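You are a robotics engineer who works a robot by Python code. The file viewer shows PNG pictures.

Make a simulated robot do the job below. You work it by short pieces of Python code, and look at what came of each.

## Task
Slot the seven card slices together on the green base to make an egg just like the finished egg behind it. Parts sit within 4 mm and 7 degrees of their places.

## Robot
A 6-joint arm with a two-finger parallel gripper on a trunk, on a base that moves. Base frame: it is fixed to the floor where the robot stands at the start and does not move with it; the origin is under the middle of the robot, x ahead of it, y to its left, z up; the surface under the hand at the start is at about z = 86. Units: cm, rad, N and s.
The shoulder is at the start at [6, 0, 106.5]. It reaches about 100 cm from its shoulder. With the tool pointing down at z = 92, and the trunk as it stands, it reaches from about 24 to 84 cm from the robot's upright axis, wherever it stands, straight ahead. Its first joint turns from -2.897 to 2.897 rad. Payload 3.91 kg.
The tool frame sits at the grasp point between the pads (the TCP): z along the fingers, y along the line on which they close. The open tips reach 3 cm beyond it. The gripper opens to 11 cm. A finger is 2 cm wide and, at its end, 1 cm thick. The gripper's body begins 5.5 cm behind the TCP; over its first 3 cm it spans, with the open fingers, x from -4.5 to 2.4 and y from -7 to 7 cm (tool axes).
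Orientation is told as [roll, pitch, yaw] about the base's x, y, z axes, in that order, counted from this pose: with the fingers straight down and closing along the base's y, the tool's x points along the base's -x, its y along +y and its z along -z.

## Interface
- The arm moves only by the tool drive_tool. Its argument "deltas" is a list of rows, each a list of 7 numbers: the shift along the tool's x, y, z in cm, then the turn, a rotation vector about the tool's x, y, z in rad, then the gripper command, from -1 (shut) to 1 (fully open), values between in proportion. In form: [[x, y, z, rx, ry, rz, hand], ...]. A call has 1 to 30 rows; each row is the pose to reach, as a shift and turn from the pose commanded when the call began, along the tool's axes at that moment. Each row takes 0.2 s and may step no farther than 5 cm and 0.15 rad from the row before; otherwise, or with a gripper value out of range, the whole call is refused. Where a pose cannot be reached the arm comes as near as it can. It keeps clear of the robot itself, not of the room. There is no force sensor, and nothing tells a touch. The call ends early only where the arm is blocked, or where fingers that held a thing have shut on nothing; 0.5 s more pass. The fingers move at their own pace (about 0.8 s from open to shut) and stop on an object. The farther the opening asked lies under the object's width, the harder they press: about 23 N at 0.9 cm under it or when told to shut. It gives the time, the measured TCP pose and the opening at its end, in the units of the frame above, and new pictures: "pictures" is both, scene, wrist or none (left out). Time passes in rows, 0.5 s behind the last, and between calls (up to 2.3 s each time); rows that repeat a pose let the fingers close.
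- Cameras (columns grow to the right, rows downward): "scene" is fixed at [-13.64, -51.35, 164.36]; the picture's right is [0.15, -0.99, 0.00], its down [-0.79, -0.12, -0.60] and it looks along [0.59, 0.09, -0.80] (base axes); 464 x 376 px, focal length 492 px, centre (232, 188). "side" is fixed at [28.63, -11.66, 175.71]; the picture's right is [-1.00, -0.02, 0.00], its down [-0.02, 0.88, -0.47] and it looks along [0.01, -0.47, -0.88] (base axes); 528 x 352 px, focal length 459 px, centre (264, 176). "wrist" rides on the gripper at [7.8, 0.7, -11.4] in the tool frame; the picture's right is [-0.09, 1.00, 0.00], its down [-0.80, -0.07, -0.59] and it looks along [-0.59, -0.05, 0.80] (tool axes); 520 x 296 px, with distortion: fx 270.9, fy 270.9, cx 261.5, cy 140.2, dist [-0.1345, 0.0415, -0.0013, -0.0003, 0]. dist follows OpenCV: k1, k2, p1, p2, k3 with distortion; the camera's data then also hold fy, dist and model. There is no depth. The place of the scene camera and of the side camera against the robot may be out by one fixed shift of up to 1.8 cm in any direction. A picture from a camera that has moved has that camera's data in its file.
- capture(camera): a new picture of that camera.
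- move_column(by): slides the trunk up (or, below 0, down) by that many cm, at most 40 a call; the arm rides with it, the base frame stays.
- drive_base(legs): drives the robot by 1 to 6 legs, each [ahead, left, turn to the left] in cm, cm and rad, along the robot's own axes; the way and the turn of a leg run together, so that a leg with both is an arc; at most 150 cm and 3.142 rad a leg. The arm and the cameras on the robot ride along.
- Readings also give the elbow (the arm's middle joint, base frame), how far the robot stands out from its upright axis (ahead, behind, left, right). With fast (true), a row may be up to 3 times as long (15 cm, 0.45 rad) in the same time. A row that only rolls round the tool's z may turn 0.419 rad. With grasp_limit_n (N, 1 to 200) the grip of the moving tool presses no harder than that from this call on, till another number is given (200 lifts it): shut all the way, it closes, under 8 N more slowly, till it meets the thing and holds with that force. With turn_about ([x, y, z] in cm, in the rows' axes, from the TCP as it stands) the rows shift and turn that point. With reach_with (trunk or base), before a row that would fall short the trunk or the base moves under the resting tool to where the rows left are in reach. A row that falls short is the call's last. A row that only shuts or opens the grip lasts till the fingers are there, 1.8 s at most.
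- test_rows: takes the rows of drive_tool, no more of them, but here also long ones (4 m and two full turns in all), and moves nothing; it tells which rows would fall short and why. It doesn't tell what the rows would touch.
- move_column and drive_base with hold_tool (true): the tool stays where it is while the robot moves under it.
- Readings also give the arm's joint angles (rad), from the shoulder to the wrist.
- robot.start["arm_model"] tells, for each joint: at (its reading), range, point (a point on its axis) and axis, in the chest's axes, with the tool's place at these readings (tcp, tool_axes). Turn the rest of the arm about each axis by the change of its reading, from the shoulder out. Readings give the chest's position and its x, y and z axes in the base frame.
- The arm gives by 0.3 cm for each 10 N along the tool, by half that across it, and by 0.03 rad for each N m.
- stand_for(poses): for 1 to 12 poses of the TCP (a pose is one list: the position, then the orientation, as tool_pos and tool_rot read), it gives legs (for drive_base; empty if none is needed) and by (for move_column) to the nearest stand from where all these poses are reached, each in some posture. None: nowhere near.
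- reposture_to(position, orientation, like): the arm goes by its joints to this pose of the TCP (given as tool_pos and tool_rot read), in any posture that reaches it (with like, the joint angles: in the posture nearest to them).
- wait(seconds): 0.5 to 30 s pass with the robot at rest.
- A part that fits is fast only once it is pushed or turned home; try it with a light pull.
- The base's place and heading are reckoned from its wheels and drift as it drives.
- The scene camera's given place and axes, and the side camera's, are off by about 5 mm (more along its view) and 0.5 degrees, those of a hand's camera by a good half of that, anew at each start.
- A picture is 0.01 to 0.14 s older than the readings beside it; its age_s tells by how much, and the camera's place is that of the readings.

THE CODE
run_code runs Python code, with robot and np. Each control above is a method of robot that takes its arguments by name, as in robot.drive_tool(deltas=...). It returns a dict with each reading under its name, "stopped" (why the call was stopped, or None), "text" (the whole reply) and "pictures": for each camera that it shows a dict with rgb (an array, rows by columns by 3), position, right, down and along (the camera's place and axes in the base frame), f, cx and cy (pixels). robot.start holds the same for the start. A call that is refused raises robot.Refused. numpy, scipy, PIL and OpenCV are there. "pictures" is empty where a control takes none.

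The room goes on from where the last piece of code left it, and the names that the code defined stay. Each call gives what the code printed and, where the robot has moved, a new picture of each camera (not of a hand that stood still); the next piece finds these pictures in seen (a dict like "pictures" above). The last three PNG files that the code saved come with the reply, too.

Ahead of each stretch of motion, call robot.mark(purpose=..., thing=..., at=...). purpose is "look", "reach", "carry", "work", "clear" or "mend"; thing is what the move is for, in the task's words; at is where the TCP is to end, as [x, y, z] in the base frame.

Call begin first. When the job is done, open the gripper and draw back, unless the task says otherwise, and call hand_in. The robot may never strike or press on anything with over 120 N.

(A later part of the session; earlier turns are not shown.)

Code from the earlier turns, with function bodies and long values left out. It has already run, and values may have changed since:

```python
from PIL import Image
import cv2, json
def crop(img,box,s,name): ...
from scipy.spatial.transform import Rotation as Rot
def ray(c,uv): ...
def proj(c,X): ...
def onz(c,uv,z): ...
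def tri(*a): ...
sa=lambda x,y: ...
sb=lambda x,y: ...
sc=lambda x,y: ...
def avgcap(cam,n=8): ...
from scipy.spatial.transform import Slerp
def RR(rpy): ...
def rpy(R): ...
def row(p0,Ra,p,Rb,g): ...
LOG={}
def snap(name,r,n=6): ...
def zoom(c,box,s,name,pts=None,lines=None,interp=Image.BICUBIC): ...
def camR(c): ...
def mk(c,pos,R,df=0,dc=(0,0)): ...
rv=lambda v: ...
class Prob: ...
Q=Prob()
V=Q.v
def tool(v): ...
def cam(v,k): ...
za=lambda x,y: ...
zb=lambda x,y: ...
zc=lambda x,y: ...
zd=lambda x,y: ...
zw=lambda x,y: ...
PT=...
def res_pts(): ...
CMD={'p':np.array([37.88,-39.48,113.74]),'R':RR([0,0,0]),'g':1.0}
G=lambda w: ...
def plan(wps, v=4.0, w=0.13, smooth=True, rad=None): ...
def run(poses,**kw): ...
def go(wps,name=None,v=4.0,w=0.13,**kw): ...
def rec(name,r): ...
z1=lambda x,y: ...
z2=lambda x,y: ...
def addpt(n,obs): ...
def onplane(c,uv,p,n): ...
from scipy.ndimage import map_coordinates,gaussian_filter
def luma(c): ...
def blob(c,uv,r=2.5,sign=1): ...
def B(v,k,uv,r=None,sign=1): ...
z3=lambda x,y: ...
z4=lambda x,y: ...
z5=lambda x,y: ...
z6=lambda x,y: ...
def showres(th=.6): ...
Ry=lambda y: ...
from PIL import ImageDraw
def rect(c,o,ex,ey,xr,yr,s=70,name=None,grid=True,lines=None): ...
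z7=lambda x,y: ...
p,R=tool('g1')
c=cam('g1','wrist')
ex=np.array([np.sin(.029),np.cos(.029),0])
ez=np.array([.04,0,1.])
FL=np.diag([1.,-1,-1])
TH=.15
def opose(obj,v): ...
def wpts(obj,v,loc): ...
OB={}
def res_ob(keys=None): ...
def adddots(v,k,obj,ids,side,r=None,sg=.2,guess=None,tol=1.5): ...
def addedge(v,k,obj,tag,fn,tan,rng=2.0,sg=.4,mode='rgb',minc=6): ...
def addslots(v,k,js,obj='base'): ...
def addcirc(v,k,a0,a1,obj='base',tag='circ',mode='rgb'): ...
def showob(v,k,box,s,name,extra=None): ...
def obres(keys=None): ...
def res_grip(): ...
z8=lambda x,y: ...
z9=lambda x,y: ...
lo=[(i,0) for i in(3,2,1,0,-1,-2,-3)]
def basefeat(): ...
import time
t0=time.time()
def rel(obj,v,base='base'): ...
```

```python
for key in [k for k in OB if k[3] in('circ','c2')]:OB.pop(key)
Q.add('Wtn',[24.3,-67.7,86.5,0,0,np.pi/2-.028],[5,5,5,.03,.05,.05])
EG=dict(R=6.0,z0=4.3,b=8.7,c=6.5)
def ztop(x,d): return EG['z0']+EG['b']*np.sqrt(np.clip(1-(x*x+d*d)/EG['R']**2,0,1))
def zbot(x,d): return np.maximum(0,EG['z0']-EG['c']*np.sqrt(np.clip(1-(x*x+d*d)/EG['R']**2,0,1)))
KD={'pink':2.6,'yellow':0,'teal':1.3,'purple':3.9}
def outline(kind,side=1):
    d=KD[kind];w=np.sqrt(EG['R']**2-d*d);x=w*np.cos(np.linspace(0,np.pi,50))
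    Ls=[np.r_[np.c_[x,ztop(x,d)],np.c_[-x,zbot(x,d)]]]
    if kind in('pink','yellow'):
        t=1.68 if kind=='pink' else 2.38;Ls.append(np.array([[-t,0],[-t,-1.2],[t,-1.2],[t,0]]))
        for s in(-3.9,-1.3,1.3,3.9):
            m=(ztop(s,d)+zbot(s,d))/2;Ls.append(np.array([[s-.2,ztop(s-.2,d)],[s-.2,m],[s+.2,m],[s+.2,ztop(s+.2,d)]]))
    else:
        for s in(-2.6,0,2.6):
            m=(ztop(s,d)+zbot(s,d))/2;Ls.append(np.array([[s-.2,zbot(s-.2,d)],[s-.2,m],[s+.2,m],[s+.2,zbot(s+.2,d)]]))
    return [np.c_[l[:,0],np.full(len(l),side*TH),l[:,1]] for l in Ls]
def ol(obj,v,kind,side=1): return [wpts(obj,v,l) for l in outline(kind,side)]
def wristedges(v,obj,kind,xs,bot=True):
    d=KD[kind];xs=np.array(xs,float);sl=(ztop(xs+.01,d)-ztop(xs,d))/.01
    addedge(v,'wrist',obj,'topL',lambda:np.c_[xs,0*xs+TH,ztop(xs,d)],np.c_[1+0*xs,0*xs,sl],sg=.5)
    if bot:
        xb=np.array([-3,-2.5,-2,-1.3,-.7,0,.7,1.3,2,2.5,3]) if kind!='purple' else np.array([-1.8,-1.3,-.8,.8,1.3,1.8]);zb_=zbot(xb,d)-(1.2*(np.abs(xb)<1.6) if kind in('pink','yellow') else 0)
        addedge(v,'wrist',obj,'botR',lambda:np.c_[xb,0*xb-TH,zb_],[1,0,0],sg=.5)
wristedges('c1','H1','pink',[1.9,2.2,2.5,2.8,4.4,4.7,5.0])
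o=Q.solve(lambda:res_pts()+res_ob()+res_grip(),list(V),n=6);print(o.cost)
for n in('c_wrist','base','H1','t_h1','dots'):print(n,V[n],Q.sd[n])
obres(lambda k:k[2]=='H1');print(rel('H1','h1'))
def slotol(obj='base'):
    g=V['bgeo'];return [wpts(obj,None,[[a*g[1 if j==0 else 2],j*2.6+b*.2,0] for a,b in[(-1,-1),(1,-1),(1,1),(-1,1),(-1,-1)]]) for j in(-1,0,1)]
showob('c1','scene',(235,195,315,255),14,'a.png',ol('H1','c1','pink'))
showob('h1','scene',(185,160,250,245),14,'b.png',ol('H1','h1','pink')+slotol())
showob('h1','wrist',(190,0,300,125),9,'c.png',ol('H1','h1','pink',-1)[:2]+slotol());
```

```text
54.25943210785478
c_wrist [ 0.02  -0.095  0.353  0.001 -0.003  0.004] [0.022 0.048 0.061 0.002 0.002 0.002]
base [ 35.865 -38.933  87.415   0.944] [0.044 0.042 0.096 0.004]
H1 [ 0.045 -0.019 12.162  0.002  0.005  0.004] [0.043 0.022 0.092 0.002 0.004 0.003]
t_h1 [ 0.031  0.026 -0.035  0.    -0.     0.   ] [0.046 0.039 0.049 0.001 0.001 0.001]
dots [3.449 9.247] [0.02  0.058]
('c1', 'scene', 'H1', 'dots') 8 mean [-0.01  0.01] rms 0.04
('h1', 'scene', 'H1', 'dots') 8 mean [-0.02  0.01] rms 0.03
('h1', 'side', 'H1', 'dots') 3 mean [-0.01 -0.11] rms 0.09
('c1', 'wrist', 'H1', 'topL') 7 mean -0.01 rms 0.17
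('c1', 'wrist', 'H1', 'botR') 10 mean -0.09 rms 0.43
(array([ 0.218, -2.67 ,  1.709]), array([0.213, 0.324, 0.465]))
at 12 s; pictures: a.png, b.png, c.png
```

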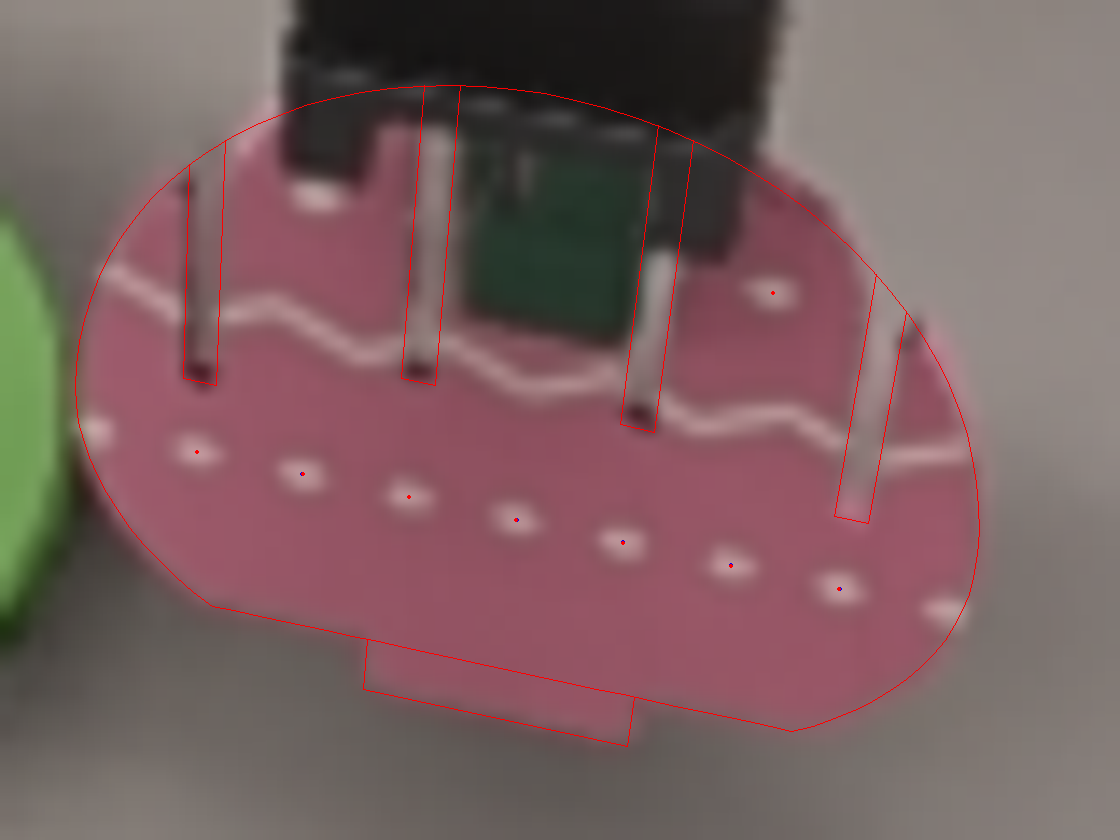

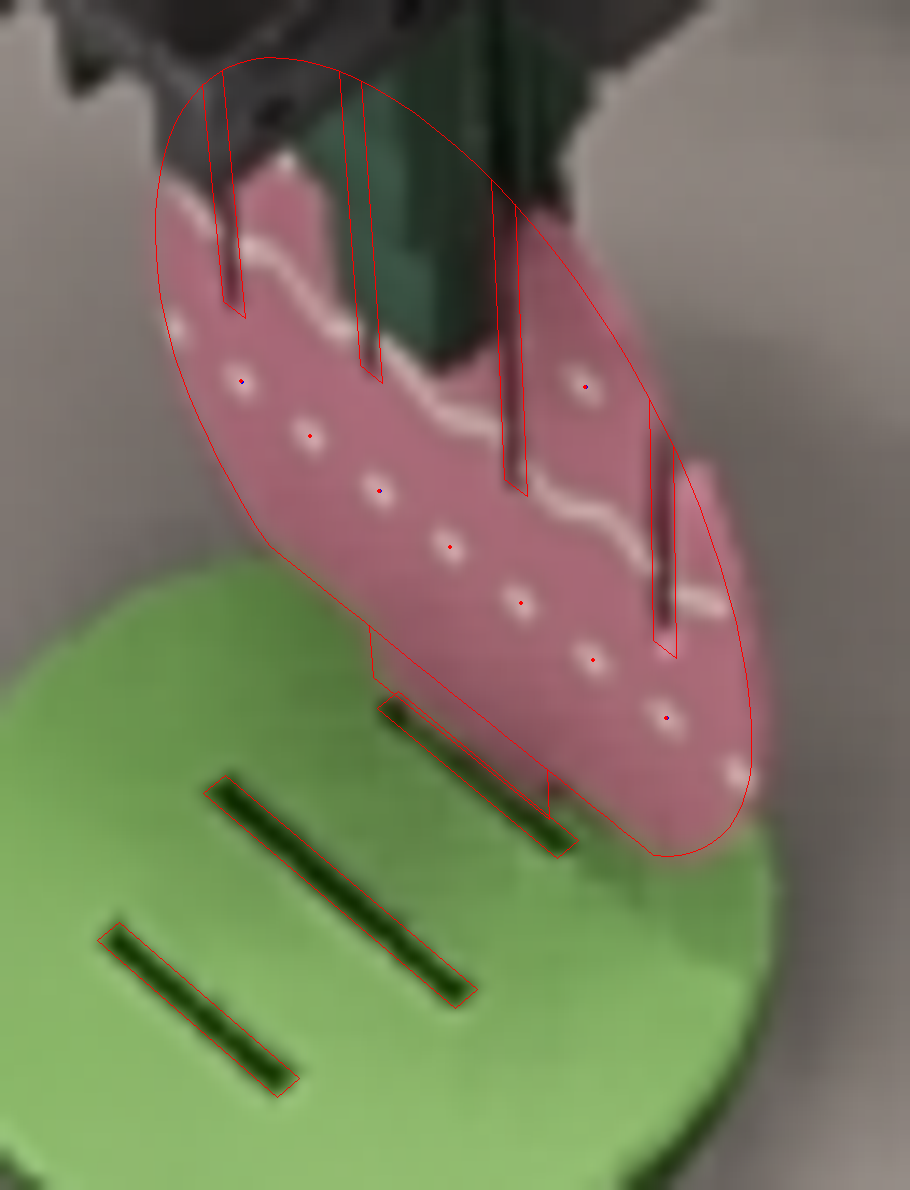

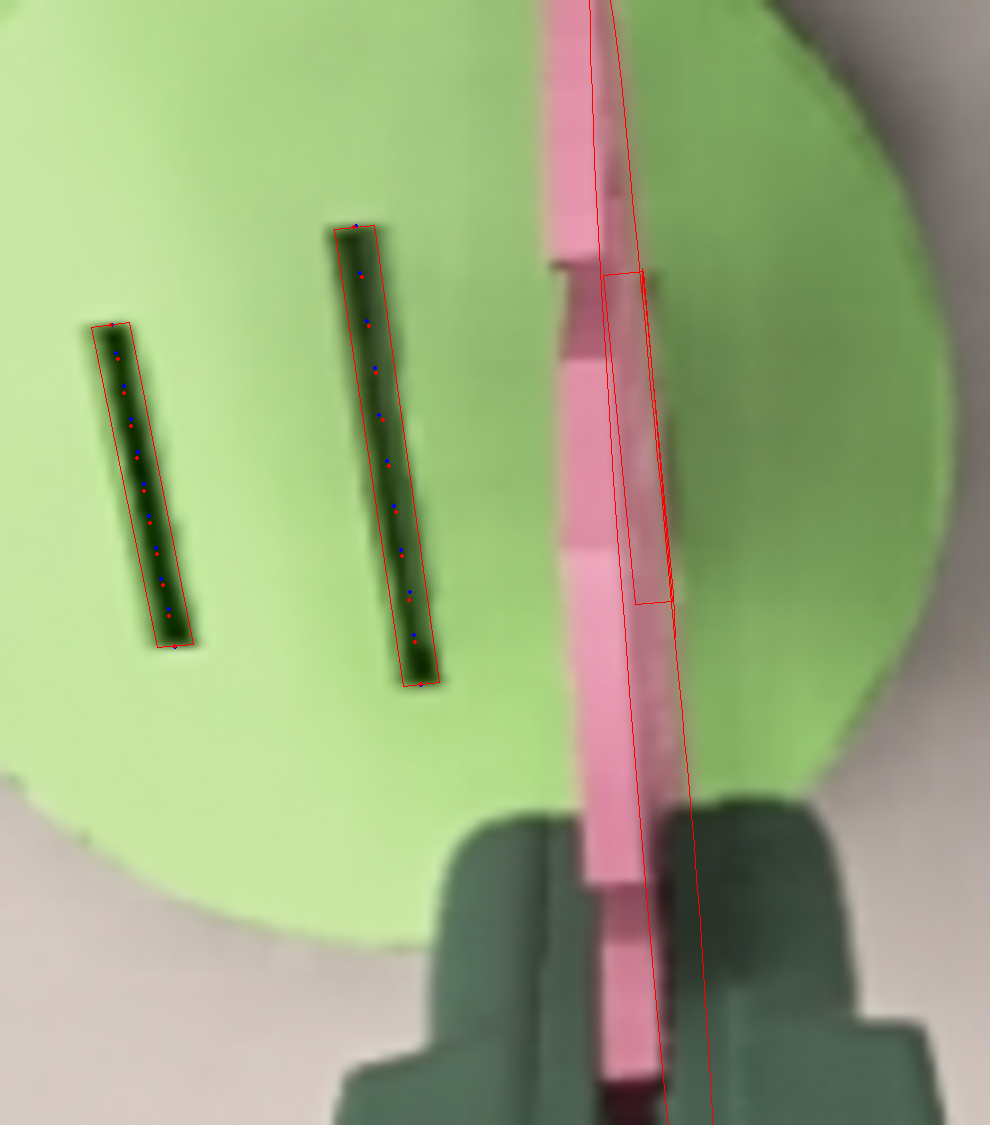

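```python
def tocmd(obj,v,loc,yaw=0,base='base'):
    pb,Rb=opose(base,v);p,R=opose(obj,v);Rt=Rb@rv([0,0,yaw]);pt=pb+Rb@np.array(loc,float)
    dR=Rt@R.T;c=LOG[v]['cmd'];tp,_=tool(v)
    return pt+dR@(tp-p)+(c['p']-tp),dR@c['R']
def fitview(v,objs=(),show=True):
    keys=lambda k:k[0]==v or k[2] in objs
    o=Q.solve(lambda:res_ob(keys)+res_grip(),['t_'+v]+list(objs),n=8)
    if show:
        print('cost',o.cost,'t',V['t_'+v],'err',tool(v)[0]-LOG[v]['cmd']['p']);obres(lambda k:k[0]==v)
        for ob in objs:print(ob,V[ob])
p,R=tocmd('H1','h1',[0,-2.6,1.2])
r=go([(p,R,None)],'i1',v=.4)
adddots('i1','scene','H1',lo+[(-2,1)],1);adddots('i1','side','H1',[(3,0),(2,0),(1,0)],1,r=2);addslots('i1','wrist',(0,1))
fitview('i1');print(rel('H1','i1'))
showob('i1','scene',(185,160,250,245),12,'b.png');
```

```text
rows 2 stopped None t 12.9 pos [37.87, -40.43, 100.74] rot [0.003, 0.003, -2.202] gap 0.25 trunk [-48.0, 6.0] 
 cmd [ 37.798 -40.635 100.691] [ 0.004  0.006 -2.205] joints [0.136, 0.536, 0.0, 1.646, 0.002, 0.953, 2.063]
 via cam [ 37.572 -40.472 100.69 ] [ 0.004  0.004 -2.203]
cost 3.360733095329548 t [-0.043 -0.019  0.029  0.     0.001 -0.   ] err [0.03  0.185 0.078]
('i1', 'scene', 'H1', 'dots') 8 mean [-0.06  0.02] rms 0.05
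('i1', 'side', 'H1', 'dots') 3 mean [-0.03 -0.07] rms 0.09
('i1', 'wrist', 'base', 'ridge0') 9 mean -0.06 rms 0.17
('i1', 'wrist', 'base', 'ends0') 2 mean -0.0 rms 0.08
('i1', 'wrist', 'base', 'ridge1') 9 mean 0.13 rms 0.17
('i1', 'wrist', 'base', 'ends1') 2 mean -0.03 rms 0.04
(array([ 0.001, -2.489,  1.193]), array([-0.03 ,  0.111, -0.057]))
at 13 s; pictures: scene, wrist, side, b.png
```

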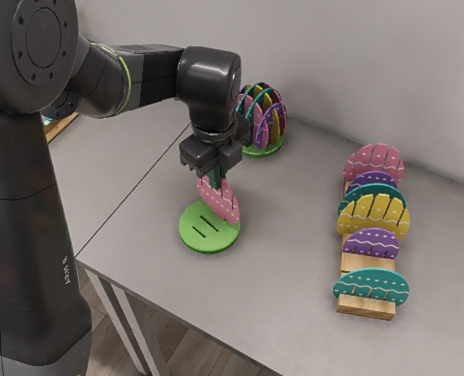

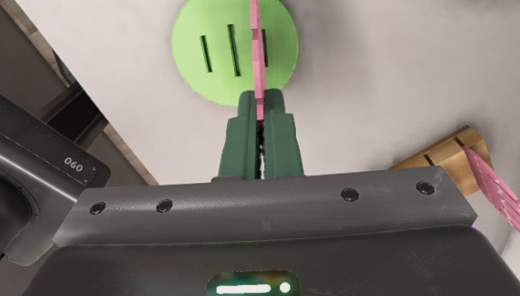

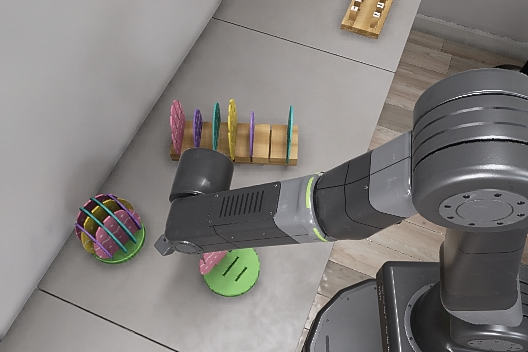

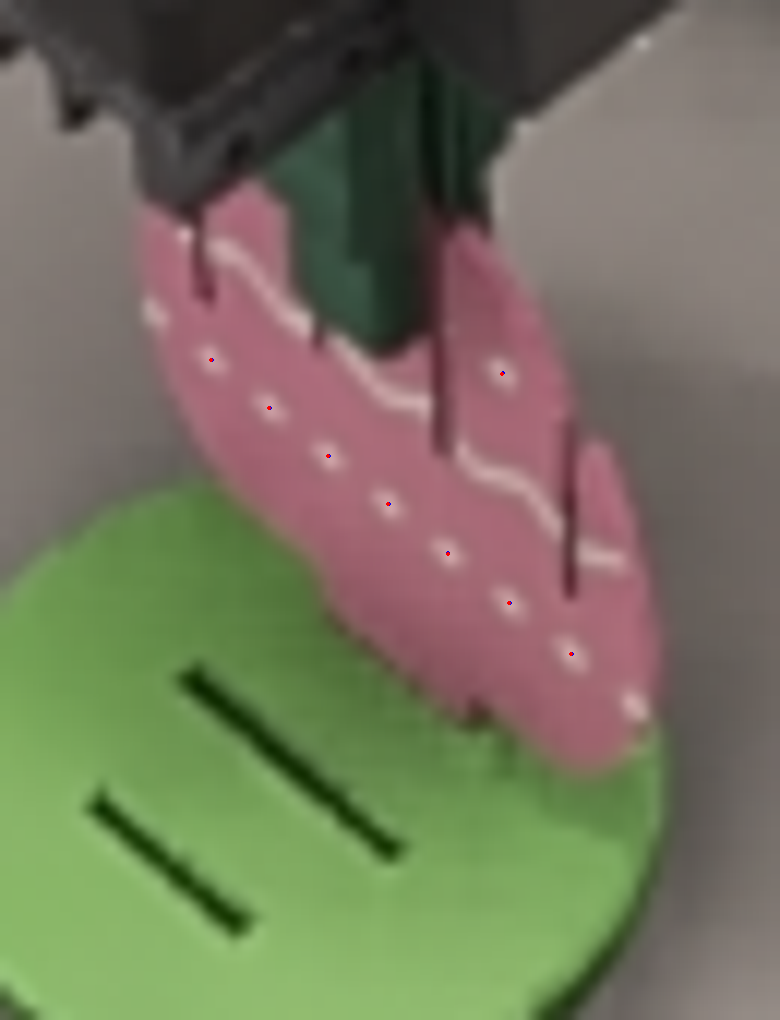

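```python
def totr(obj,v,loc,base='base'):
    pb,Rb=opose(base,v);p,R=opose(obj,v);return LOG[v]['cmd']['p']+pb+Rb@np.array(loc,float)-p
r=run([(totr('H1','i1',[0,-2.6,1.15]),CMD['R'],-1.),(totr('H1','i1',[0,-2.6,.95]),CMD['R'],-1.),(totr('H1','i1',[0,-2.6,.7]),CMD['R'],-1.)]);rec('i2',r)
def chk1(v):
    adddots(v,'scene','H1',lo+[(-2,1)],1);adddots(v,'side','H1',[(3,0),(2,0),(1,0)],1,r=2);addslots(v,'wrist',(0,1))
    fitview(v);print(rel('H1',v))
    showob(v,'scene',(185,160,250,245),12,'b.png',slotol()[1:]);
chk1('i2')
```

```text
rows 3 stopped None t 14.0 pos [37.9, -40.56, 100.13] rot [0.003, 0.003, -2.202] gap 0.25 trunk [-48.0, 6.0] 
 cmd [ 37.887 -40.701 100.198] [ 0.004  0.006 -2.205] joints [0.14, 0.548, 0.0, 1.648, 0.002, 0.941, 2.061]
 via cam [ 37.782 -40.555 100.181] [ 0.004  0.003 -2.203]
cost 5.803575702305299 t [ 0.044 -0.014  0.107  0.001 -0.    -0.   ] err [0.057 0.127 0.039]
('i2', 'scene', 'H1', 'dots') 8 mean [-0.02  0.04] rms 0.07
('i2', 'side', 'H1', 'dots') 3 mean [-0.09  0.08] rms 0.1
('i2', 'wrist', 'base', 'ridge0') 9 mean -0.09 rms 0.18
('i2', 'wrist', 'base', 'ends0') 2 mean -0.16 rms 0.16
('i2', 'wrist', 'base', 'ridge1') 9 mean 0.13 rms 0.16
('i2', 'wrist', 'base', 'ends1') 2 mean 0.04 rms 0.12
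(array([-0.023, -2.662,  0.661]), array([-0.057,  0.072, -0.064]))
at 14 s; pictures: scene, wrist, side, b.png
```

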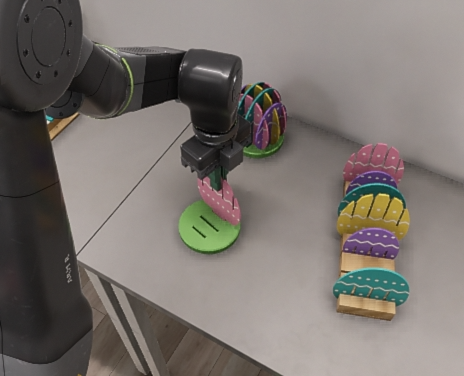

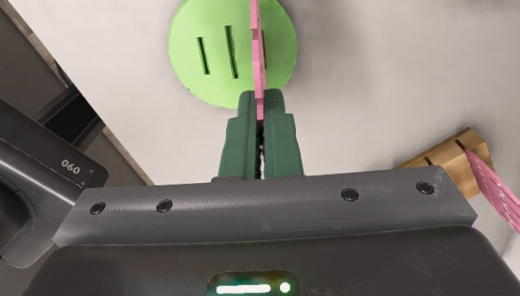

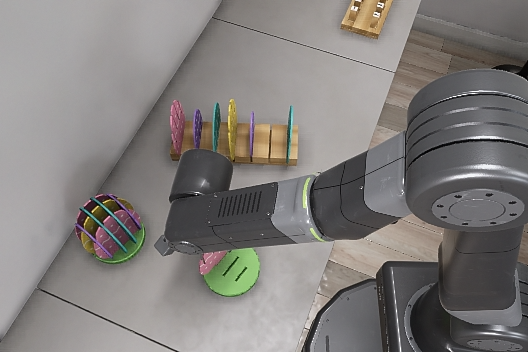

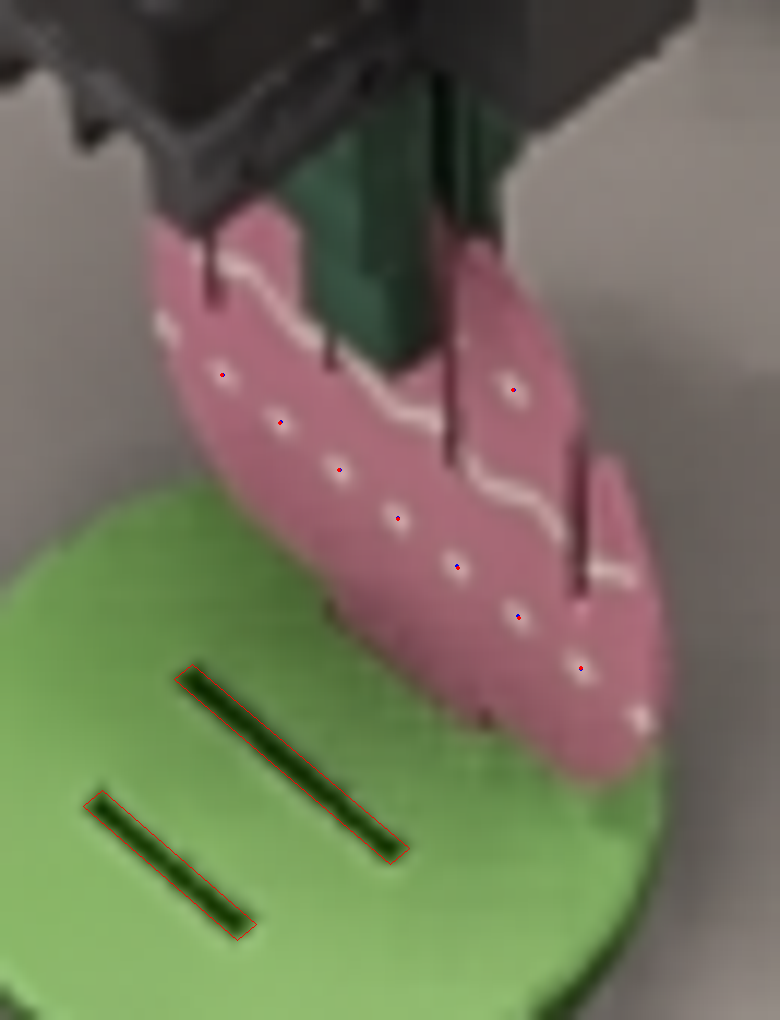

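```python
p=totr('H1','i2',[0,-2.625,-.15])
robot.mark(purpose='work',thing='first pink slice',at=[float(x) for x in p])
r=go([(p,None,None)],'i3',v=.45)
chk1('i3')
```

```text
rows 2 stopped None t 14.8 pos [37.79, -40.59, 99.52] rot [0.004, 0.006, -2.202] gap 0.25 trunk [-48.0, 6.0] 
 cmd [ 37.87  -40.661  99.387] [ 0.004  0.006 -2.205] joints [0.141, 0.56, 0.0, 1.653, 0.005, 0.922, 2.058]
 via cam [ 37.609 -40.706  99.513] [ 0.004  0.006 -2.204]
cost 7.222756853309418 t [ 0.132  0.004  0.012  0.001 -0.001 -0.   ] err [0.051 0.075 0.145]
('i3', 'scene', 'H1', 'dots') 8 mean [-0.08  0.02] rms 0.08
('i3', 'side', 'H1', 'dots') 3 mean [-0.01 -0.05] rms 0.07
('i3', 'wrist', 'base', 'ridge0') 9 mean -0.15 rms 0.2
('i3', 'wrist', 'base', 'ends0') 2 mean -0.15 rms 0.23
('i3', 'wrist', 'base', 'ridge1') 9 mean 0.2 rms 0.22
('i3', 'wrist', 'base', 'ends1') 2 mean -0.06 rms 0.06
(array([-0.004, -2.666, -0.044]), array([-0.13 , -0.127, -0.069]))
at 15 s; pictures: scene, wrist, side, b.png
```

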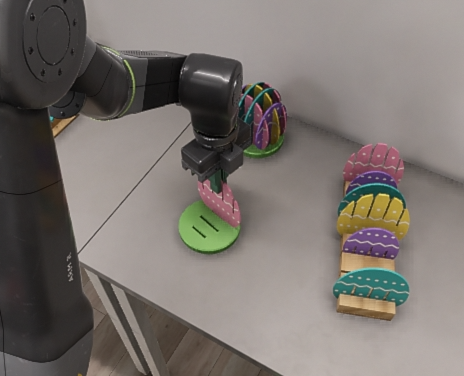

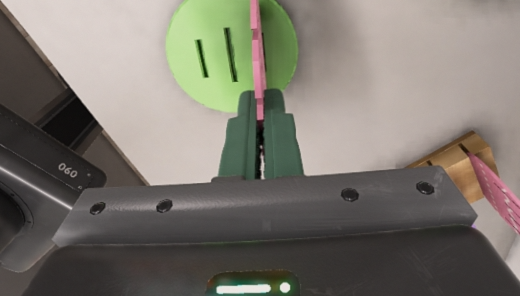

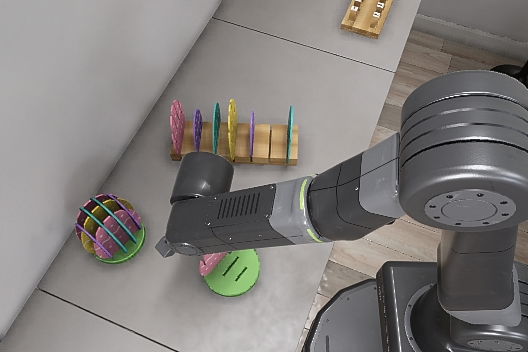

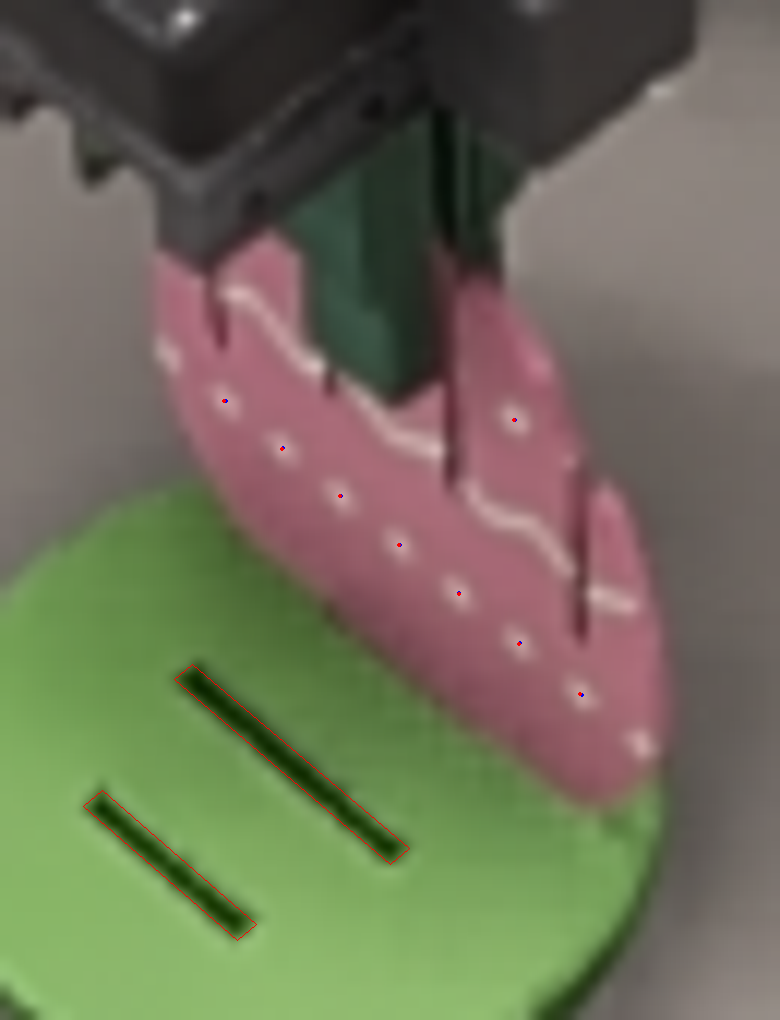

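```python
p=CMD['p']+[0,0,5.5]
robot.mark(purpose='clear',thing='first pink slice',at=[float(x) for x in p])
g=G(2.4)
r=run([(CMD['p'],CMD['R'],g)]+[(CMD['p']+[0,0,z],CMD['R'],g) for z in(1.2,3.8,5.5)]);rec('r1',r)
pp,Rp=opose('H1','i3');Q.add('W1',np.r_[pp,0,0,V['base'][3]],[.05,.05,.03,.1,.01,.02])
zoom(LOG['r1']['scene'],(185,160,250,245),12,'a.png',lines=[proj(cam('r1','scene'),l) for l in ol('W1','r1','pink')])
zoom(LOG['r1']['wrist'],(190,0,300,125),8,'b.png',lines=[proj(cam('r1','wrist'),l) for l in ol('W1','r1','pink')[:1]+slotol()]);
```

```text
rows 4 stopped None t 16.4 pos [37.87, -40.53, 104.92] rot [0.004, 0.006, -2.203] gap 2.42 trunk [-48.0, 6.0] 
 cmd [ 37.87  -40.661 104.887] [ 0.004  0.006 -2.205] joints [0.14, 0.473, 0.0, 1.593, 0.003, 1.068, 2.061]
 via cam [ 37.552 -40.6   104.868] [ 0.004  0.004 -2.205]
at 16 s; pictures: scene, wrist, side, a.png, b.png
```

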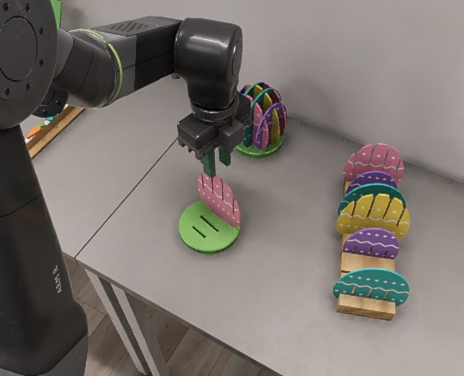

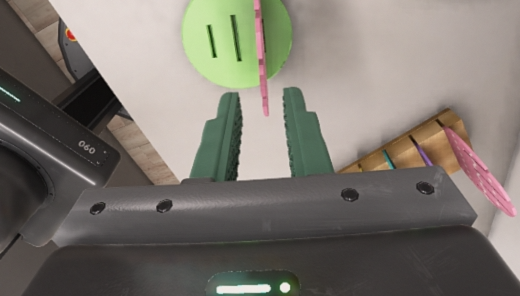

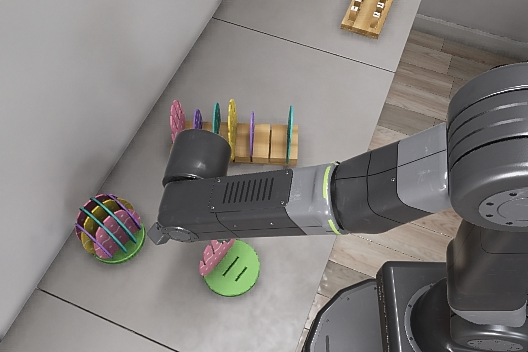

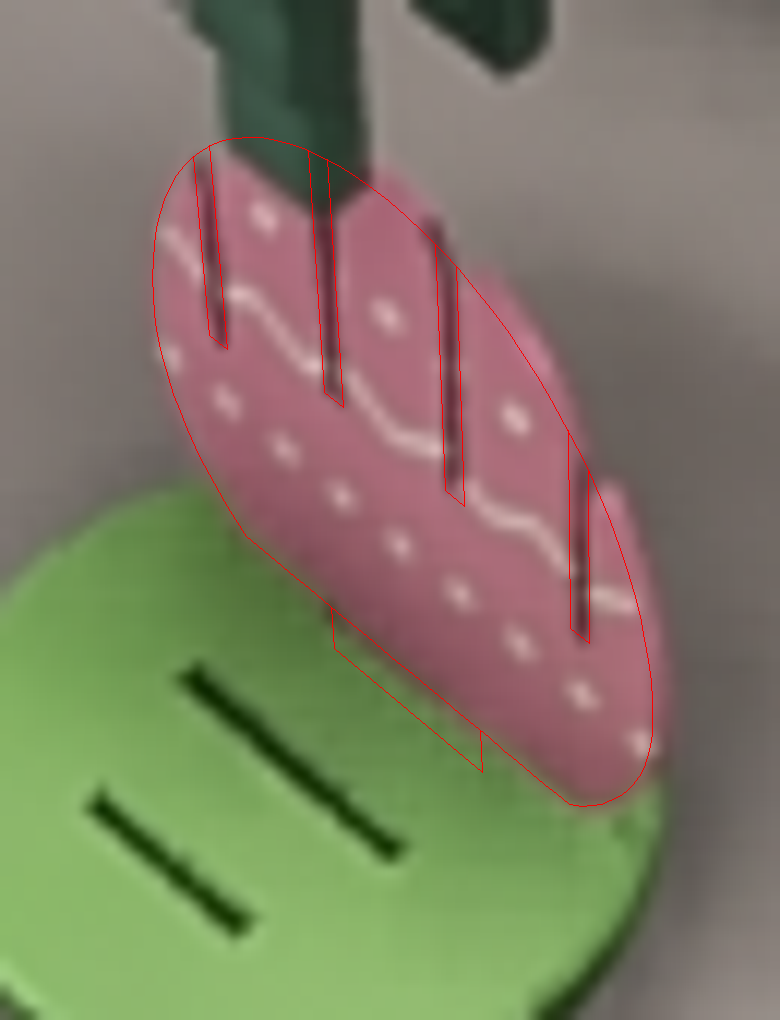

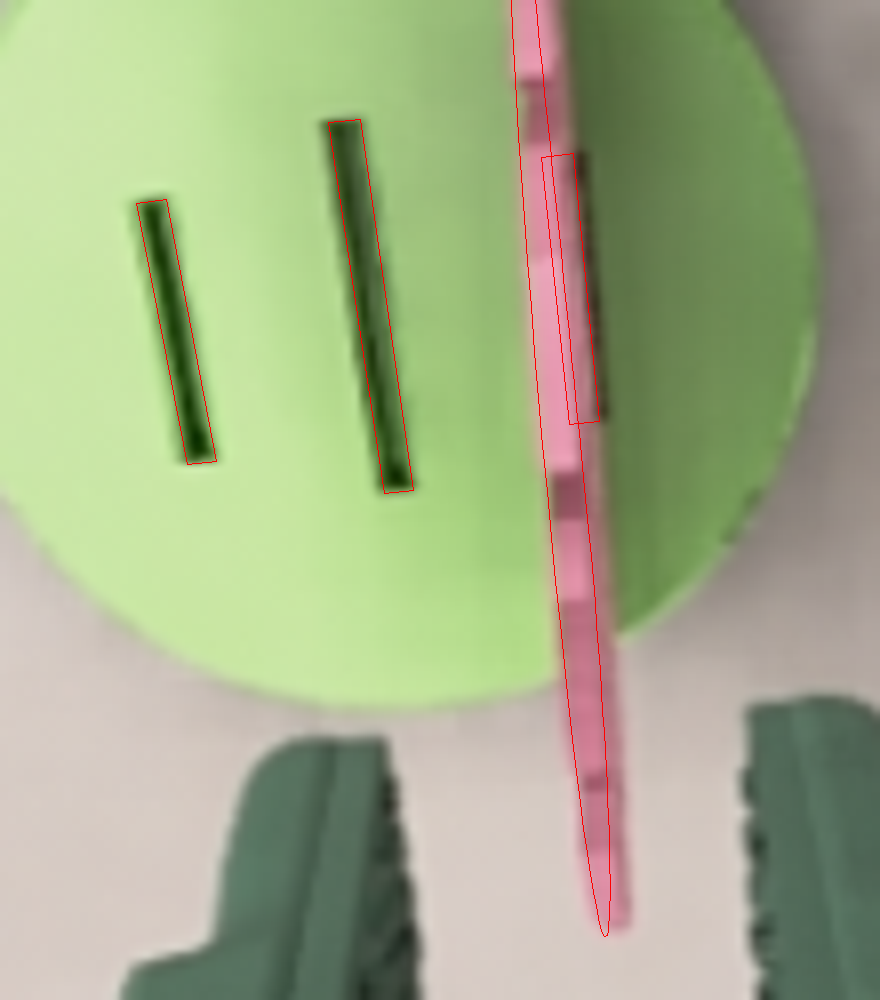

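```python
yw=np.pi/2-.028;pr_=[5,5,5,.05,.03,.03]
def dobs(v,k,obj,side,d,r=None,sg=.3): adddots(v,k,obj,list(d),side,guess=list(d.values()),r=r,tol=.25,sg=sg)
Q.add('Wy',[36.6,-68,87.9,0,0,yw],pr_);Q.add('Wpf',[48.6,-68.3,87.9,0,0,yw],pr_);Q.add('Wun',[32.5,-68,86.7,0,0,yw],pr_);Q.add('Wuf',[44.6,-68.3,86.7,0,0,yw],pr_);Q.add('Wtf',[40.5,-68.1,86.7,0,0,yw],pr_)
dobs('a2','wrist','Wy',1,{(2,1):z3(366,254),(0,1):z3(338,543),(-2,1):z3(309,794),(2,0):z3(167,112),(1,0):z3(161,235),(0,0):z3(156,350),(-1,0):z3(150,461),(-2,0):z3(145,566),(-3,0):z3(140,666)},r=5)
dobs('g1','wrist','Wy',1,{(2,1):z6(1398,257),(0,1):z6(1353,475),(-2,1):z6(1312,658),(3,0):z6(1213,31),(2,0):z6(1202,126),(1,0):z6(1192,216),(0,0):z6(1182,300),(-1,0):z6(1173,380),(-2,0):z6(1164,455),(-3,0):z6(1155,526)},r=6)
dobs('s0','scene','Wy',1,{(2,1):z5(340,294),(0,1):z5(482,314),(-2,1):z5(625,332),(4,0):z5(147,449),(3,0):z5(213,459),(2,0):z5(280,468),(-4,0):z5(688,526)})
dobs('s0','scene','Wpf',1,{(2,1):sb(295,144),(0,1):sb(382,155),(-2,1):sb(469,166),(3,0):z2(425,263)})
dobs('d0','wrist','Wpf',1,{(2,1):za(349,645),(0,1):za(276,649),(-2,1):za(204,652),(3,0):za(459,536),(2,0):za(427,538),(1,0):za(394,541),(0,0):za(362,543),(-1,0):za(331,545)},r=2.8)
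dobs('a1','wrist','Wpf',1,{(3,0):z1(1311,446),(2,0):z1(1286,492),(1,0):z1(1261,537),(0,0):z1(1238,580),(-1,0):z1(1216,622)},r=3)
dobs('a2','wrist','Wpf',1,{(2,0):z3(1236,43),(-2,1):z3(1451,701)},r=5)
dobs('a2','wrist','Wuf',1,{(1,1):z3(1100,309),(0,1):z3(1061,441),(-1,1):z3(1025,567)},r=5)
dobs('s0','scene','Wuf',1,{(1,1):z5(402,20),(0,1):z5(469,29),(-1,1):z5(536,37)})
dobs('a1','wrist','Wuf',1,{(3,0):z1(1126,385),(1,0):z1(1083,477),(1,1):z1(1147,651)},r=3)
dobs('d0','wrist','Wuf',1,{(1,1):za(268,506),(0,1):za(230,509),(-1,1):za(191,513)},r=2.8)
dobs('a2','wrist','Wtf',1,{(3-i,1):z3(*a) for i,a in enumerate([(718,42),(693,193),(668,336),(646,469),(622,596),(600,715),(579,827)])},r=5)
dobs('d0','wrist','Wtf',1,{(3-i,1):za(*a) for i,a in enumerate([(277,362),(236,367),(197,371),(157,375),(116,379),(74,383),(32,387)])},r=2.8)
dobs('c1','wrist','Wtf',1,{(4,0):z6(1161,683),(3,0):z6(1158,729),(1,0):z6(1153,813)},r=3)
dobs('s0','scene','Wtf',1,{(3,1):z5(263,174)})
dobs('s0','scene','Wun',1,{(1,1):z5(394,531),(0,1):z5(467,541),(-1,1):z5(540,551)})
dobs('g1','wrist','Wun',1,{(1,1):z6(975,354),(0,1):z6(971,455),(-1,1):z6(967,546),(1,0):z6(901,210),(-1,0):z6(901,374)},r=5,sg=.5)
for n in list(PT):
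    if n[:2] in('pd','yd','pl','uf','tf'):PT.pop(n);V.pop('X'+n)
addslots('r1','wrist',(0,1));adddots('r1','scene','W1',lo+[(2,1),(0,1),(-2,1)],1);adddots('r1','side','W1',[(3,0),(2,0),(1,0),(0,0)],1,r=2)
def full(n=5):
    o=Q.solve(lambda:res_pts()+res_ob()+res_grip(),list(V),n=n);print('cost',o.cost,len(o.fun),len(o.x))
full()
for n in V:
    if n[0] not in 'XT':print(n,V[n],Q.sd[n])
obres(lambda k:k[2][0]=='W');print(rel('H1','i3'),rel('W1','r1'))
```

```text
cost 148.3835001068511 821 206
shift [0.326 0.064 0.958] [0.394 0.382 0.471]
c_scene [ 0.043 -0.43   0.37  -0.001 -0.006  0.005] [0.372 0.377 0.476 0.002 0.002 0.001]
c_side [ 0.38  -0.016 -0.041  0.    -0.    -0.   ] [0.383 0.378 0.464 0.003 0.003 0.002]
c_wrist [ 0.002 -0.139  0.301 -0.001 -0.001  0.004] [0.02  0.042 0.048 0.002 0.001 0.001]
t_s0 [-0.209 -0.165 -0.011  0.     0.     0.002] [0.132 0.107 0.058 0.002 0.002 0.005]
t_d0 [-0.058 -0.005 -0.03   0.     0.    -0.   ] [0.044 0.038 0.042 0.001 0.001 0.001]
t_a1 [-0.019  0.032 -0.014  0.    -0.    -0.002] [0.041 0.041 0.045 0.001 0.001 0.001]
t_a2 [-0.037  0.006 -0.003 -0.001  0.     0.001] [0.036 0.033 0.038 0.001 0.001 0.001]
t_g1 [ 0.023  0.028 -0.02   0.001  0.     0.001] [0.036 0.033 0.039 0.001 0.001 0.001]
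t_c1 [ 0.023 -0.029  0.052 -0.    -0.     0.001] [0.033 0.028 0.041 0.001 0.001 0.001]
t_h1 [ 0.014  0.032 -0.067 -0.    -0.     0.   ] [0.029 0.026 0.031 0.001 0.001 0.001]
base [ 35.861 -38.923  87.416   0.944] [0.028 0.028 0.048 0.003]
bgeo [6.    2.442 1.743 0.2   2.587] [0.3   0.009 0.007 0.05  0.006]
dots [3.45  9.223] [0.019 0.034]
H1 [ 0.052 -0.016 12.116  0.002  0.005  0.004] [0.032 0.019 0.048 0.002 0.003 0.002]
Wtn [ 24.228 -67.629  86.736   0.001   0.      1.544] [0.279 0.088 0.073 0.03  0.007 0.003]
t_i1 [-0.059 -0.014 -0.002 -0.     0.001 -0.   ] [0.028 0.026 0.031 0.001 0.001 0.001]
t_i2 [ 0.028 -0.01   0.077  0.    -0.    -0.   ] [0.028 0.026 0.031 0.001 0.001 0.001]
t_i3 [ 0.116  0.008 -0.018  0.    -0.001 -0.   ] [0.028 0.026 0.031 0.001 0.001 0.001]
t_r1 [ 0.007 -0.019  0.022 -0.    -0.    -0.   ] [0.036 0.033 0.055 0.001 0.001 0.001]
W1 [ 37.998 -40.516  87.373   0.002   0.003   0.942] [0.033 0.031 0.028 0.005 0.004 0.005]
Wy [ 36.499 -67.909  87.956   0.025  -0.001   1.546] [0.045 0.047 0.071 0.003 0.003 0.003]
Wpf [ 48.484 -68.274  87.851   0.033   0.001   1.541] [0.07  0.062 0.083 0.006 0.005 0.007]
Wun [ 32.498 -67.832  86.776  -0.003   0.001   1.544] [0.062 0.075 0.096 0.006 0.007 0.011]
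Wuf [ 44.476 -68.165  86.664   0.002  -0.002   1.546] [0.085 0.09  0.089 0.008 0.008 0.01 ]
Wtf [ 40.403 -68.097  86.736  -0.009   0.004   1.536] [0.08  0.084 0.081 0.008 0.006 0.006]
('a2', 'wrist', 'Wtn', 'dots') 6 mean [0.02 0.  ] rms 0.06
('g1', 'wrist', 'Wtn', 'dots') 6 mean [-0.01  0.01] rms 0.06
('s0', 'scene', 'Wtn', 'dots') 6 mean [-0.01  0.  ] rms 0.04
('a2', 'wrist', 'Wy', 'dots') 9 mean [-0.11  0.07] rms 0.18
('g1', 'wrist', 'Wy', 'dots') 10 mean [-0.07 -0.04] rms 0.2
('s0', 'scene', 'Wy', 'dots') 7 mean [-0.08 -0.06] rms 0.13
('s0', 'scene', 'Wpf', 'dots') 4 mean [ 0.08 -0.02] rms 0.09
('d0', 'wrist', 'Wpf', 'dots') 8 mean [ 0.75 -0.13] rms 0.88
('a1', 'wrist', 'Wpf', 'dots') 5 mean [-0.01  0.13] rms 0.11
('a2', 'wrist', 'Wpf', 'dots') 2 mean [ 0.11 -0.04] rms 0.14
('a2', 'wrist', 'Wuf', 'dots') 3 mean [ 0.01 -0.1 ] rms 0.08
('s0', 'scene', 'Wuf', 'dots') 3 mean [0.15 0.14] rms 0.15
('a1', 'wrist', 'Wuf', 'dots') 3 mean [ 0.04 -0.05] rms 0.08
('d0', 'wrist', 'Wuf', 'dots') 3 mean [-0.11  0.08] rms 0.11
('a2', 'wrist', 'Wtf', 'dots') 7 mean [ 1.69 -0.01] rms 1.22
('d0', 'wrist', 'Wtf', 'dots') 7 mean [0.05 0.95] rms 0.69
('c1', 'wrist', 'Wtf', 'dots') 3 mean [-0.01 -0.06] rms 0.13
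('s0', 'scene', 'Wtf', 'dots') 1 mean [ 0.12 -0.68] rms 0.49
('s0', 'scene', 'Wun', 'dots') 3 mean [-0.05  0.  ] rms 0.04
('g1', 'wrist', 'Wun', 'dots') 5 mean [0.   0.03] rms 0.23
('r1', 'scene', 'W1', 'dots') 10 mean [-0.01  0.01] rms 0.07
('r1', 'side', 'W1', 'dots') 4 mean [-0.04 -0.01] rms 0.09
(array([-0.011, -2.665, -0.029]), array([-0.153, -0.082, -0.024])) (array([-0.036, -2.665, -0.043]), array([ 0.121,  0.178, -0.134]))
at 16 s; pictures: none, as the robot has not moved
```

```python
OB.pop(('d0','wrist','Wtf','dots'));OB.pop(('d0','wrist','Wpf','dots'))
from scipy.spatial import cKDTree
def cloud(kind,st=.25):
    d=KD[kind];w=np.sqrt(36-d*d);gx,gz=np.meshgrid(np.arange(-6,6.01,st),np.arange(-1.25,13.1,st));gx=gx.ravel();gz=gz.ravel()
    ok=(np.abs(gx)<=w)&(gz<=ztop(gx,d))&(gz>=zbot(gx,d))
    if kind in('pink','yellow'):ok|=(np.abs(gx)<(1.7 if kind=='pink' else 2.4))&(gz<=0)
    return np.c_[gx[ok],0*gx[ok],gz[ok]]
KIND={'W1':'pink','Wy':'yellow','Wpf':'pink','Wun':'purple','Wuf':'purple','Wtf':'teal','Wtn':'teal'}
def handcloud(gap):
    P_=[[x,s*(gap/2+y),z] for s in(-1,1) for x in(-1,-.5,0,.5,1) for z in np.arange(3,-5.6,-.25) for y in np.linspace(0,1.0 if z>1.2 else 1.5+(1.2-z)*.075,4)]
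    P_+=[[x,y,-5.5] for x in np.arange(-4.5,2.5,.5) for y in np.arange(-7,7.1,.5)]
    return np.array(P_)
def clearance(poses,others,kind=None,hz=None,hx=0):
    T=cKDTree(np.vstack([wpts(o,None,cloud(KIND[o])) for o in others]));out=[];prev=(CMD['p'],CMD['R'],CMD['g'])
    for q in poses:
        m=[];sl=Slerp([0,1],Rot.from_matrix([prev[1],q[1]]));C=handcloud(max(.3,(q[2]+1)*5.5))
        if kind:C=np.vstack([C,cloud(kind,.4)@FL+[hx,0,hz]])
        for a in(.25,.5,.75,1):m.append(T.query(prev[0]*(1-a)+q[0]*a+C@sl(a).as_matrix().T)[0].min())
        out.append(min(m));prev=q
    return np.round(out,2)
def mark(pu,th,p):robot.mark(purpose=pu,thing=th,at=[round(float(x),2) for x in p])
Rk=Ry(-1.598)
pg=np.array([36.56,-67.92,100.95])
ps=plan([(pg+[0,1.5,5.3],Rk,None),(pg+[0,0,3.8],Rk,None,2.5),(pg,Rk,None,2.0)]);print(clearance(ps,list(KIND)))
ps.append((pg,Rk,-1.))
mark('reach','yellow slice',pg);r=run(ps);rec('g2',r)
```

```text
[2.62 2.73 4.49 7.41 6.9  4.46 2.83 1.78 0.94 0.94 0.94]
rows 12 stopped None t 19.7 pos [36.41, -67.9, 100.85] rot [-0.001, 0.004, -1.601] gap 0.23 trunk [-48.0, 6.0] 
 cmd [ 36.56 -67.92 100.95] [ 0.     0.    -1.598] joints [0.648, 0.777, 0.0, 1.211, 0.002, 1.154, 0.953]
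 via cam [ 36.383 -67.969 100.872] [-0.     0.002 -1.601]
at 20 s; pictures: scene, wrist, side
```

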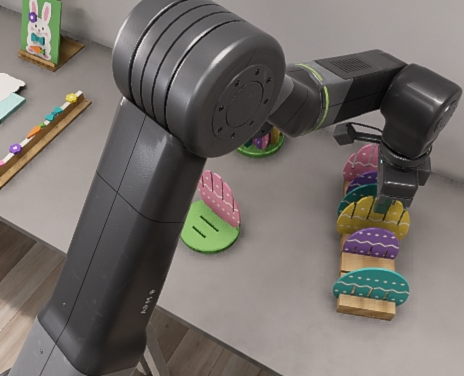

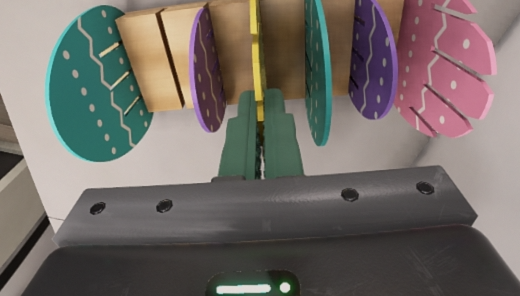

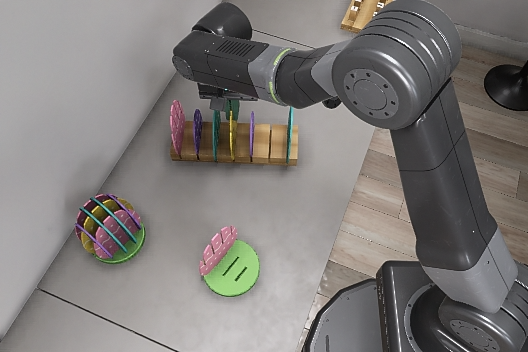

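```python
KIND.pop('Wy')
RA=RR([0.001,0.003,-2.205]);ph=np.array([35.79,-39.06,102.25])
wp=[(pg+[0,0,3.2],Rk,None,2.5),([35.8,-57,110],Ry(-1.65),None),([33.3,-44.5,112.5],RA,None),([34.8,-39.6,108.5],RA,None),(ph,RA,None,3)]
ps=plan(wp);print(clearance(ps,list(KIND),'yellow',12.95))
wp=[(pg+[0,0,3.2],Rk,None,2.5),([35.3,-58,106],Ry(-1.6),None),([29.5,-46.5,106],Ry(-2.0),None),([33.6,-40.6,104],RA,None),(ph,RA,None,2.5)]
ps=plan(wp);print(clearance(ps,list(KIND),'yellow',12.95))
```

```text
[2.2  2.61 3.61 3.21 3.14 4.55 3.79 2.05 1.09 1.04 2.1  2.86 2.07 1.52]
[2.2  2.6  3.38 2.9  2.22 2.87 2.22 2.47 3.56 3.15 1.89 1.52]
at 20 s; pictures: none, as the robot has not moved
```

```python
mark('carry','yellow slice',ph-[0,0,1.9]);r=run(ps);rec('h2',r)
Q.add('H2',[0.03,-.016,12.95,.002,0,.004],[.5,.15,.5,.012,.03,.006])
showob('h2','scene',(170,150,260,255),10,'a.png',ol('H2','h2','yellow')+slotol())
showob('h2','side',(185,225,270,300),12,'b.png',ol('H2','h2','yellow')[:2]+slotol())
showob('h2','wrist',(180,0,380,140),7,'c.png',ol('H2','h2','yellow',-1)[:2]+slotol()+ol('W1','h2','pink'));
```

```text
rows 12 stopped None t 23.2 pos [35.61, -38.99, 102.24] rot [-0.003, 0.001, -2.209] gap 0.23 trunk [-48.0, 6.0] 
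 cmd [ 35.79 -39.06 102.25] [ 0.001  0.003 -2.205] joints [0.108, 0.471, 0.0, 1.696, 0.002, 0.974, 2.098]
 via cam [ 35.63  -39.098 102.144] [ 0.     0.002 -2.209]
at 23 s; pictures: scene, wrist, side, a.png, b.png, c.png
```

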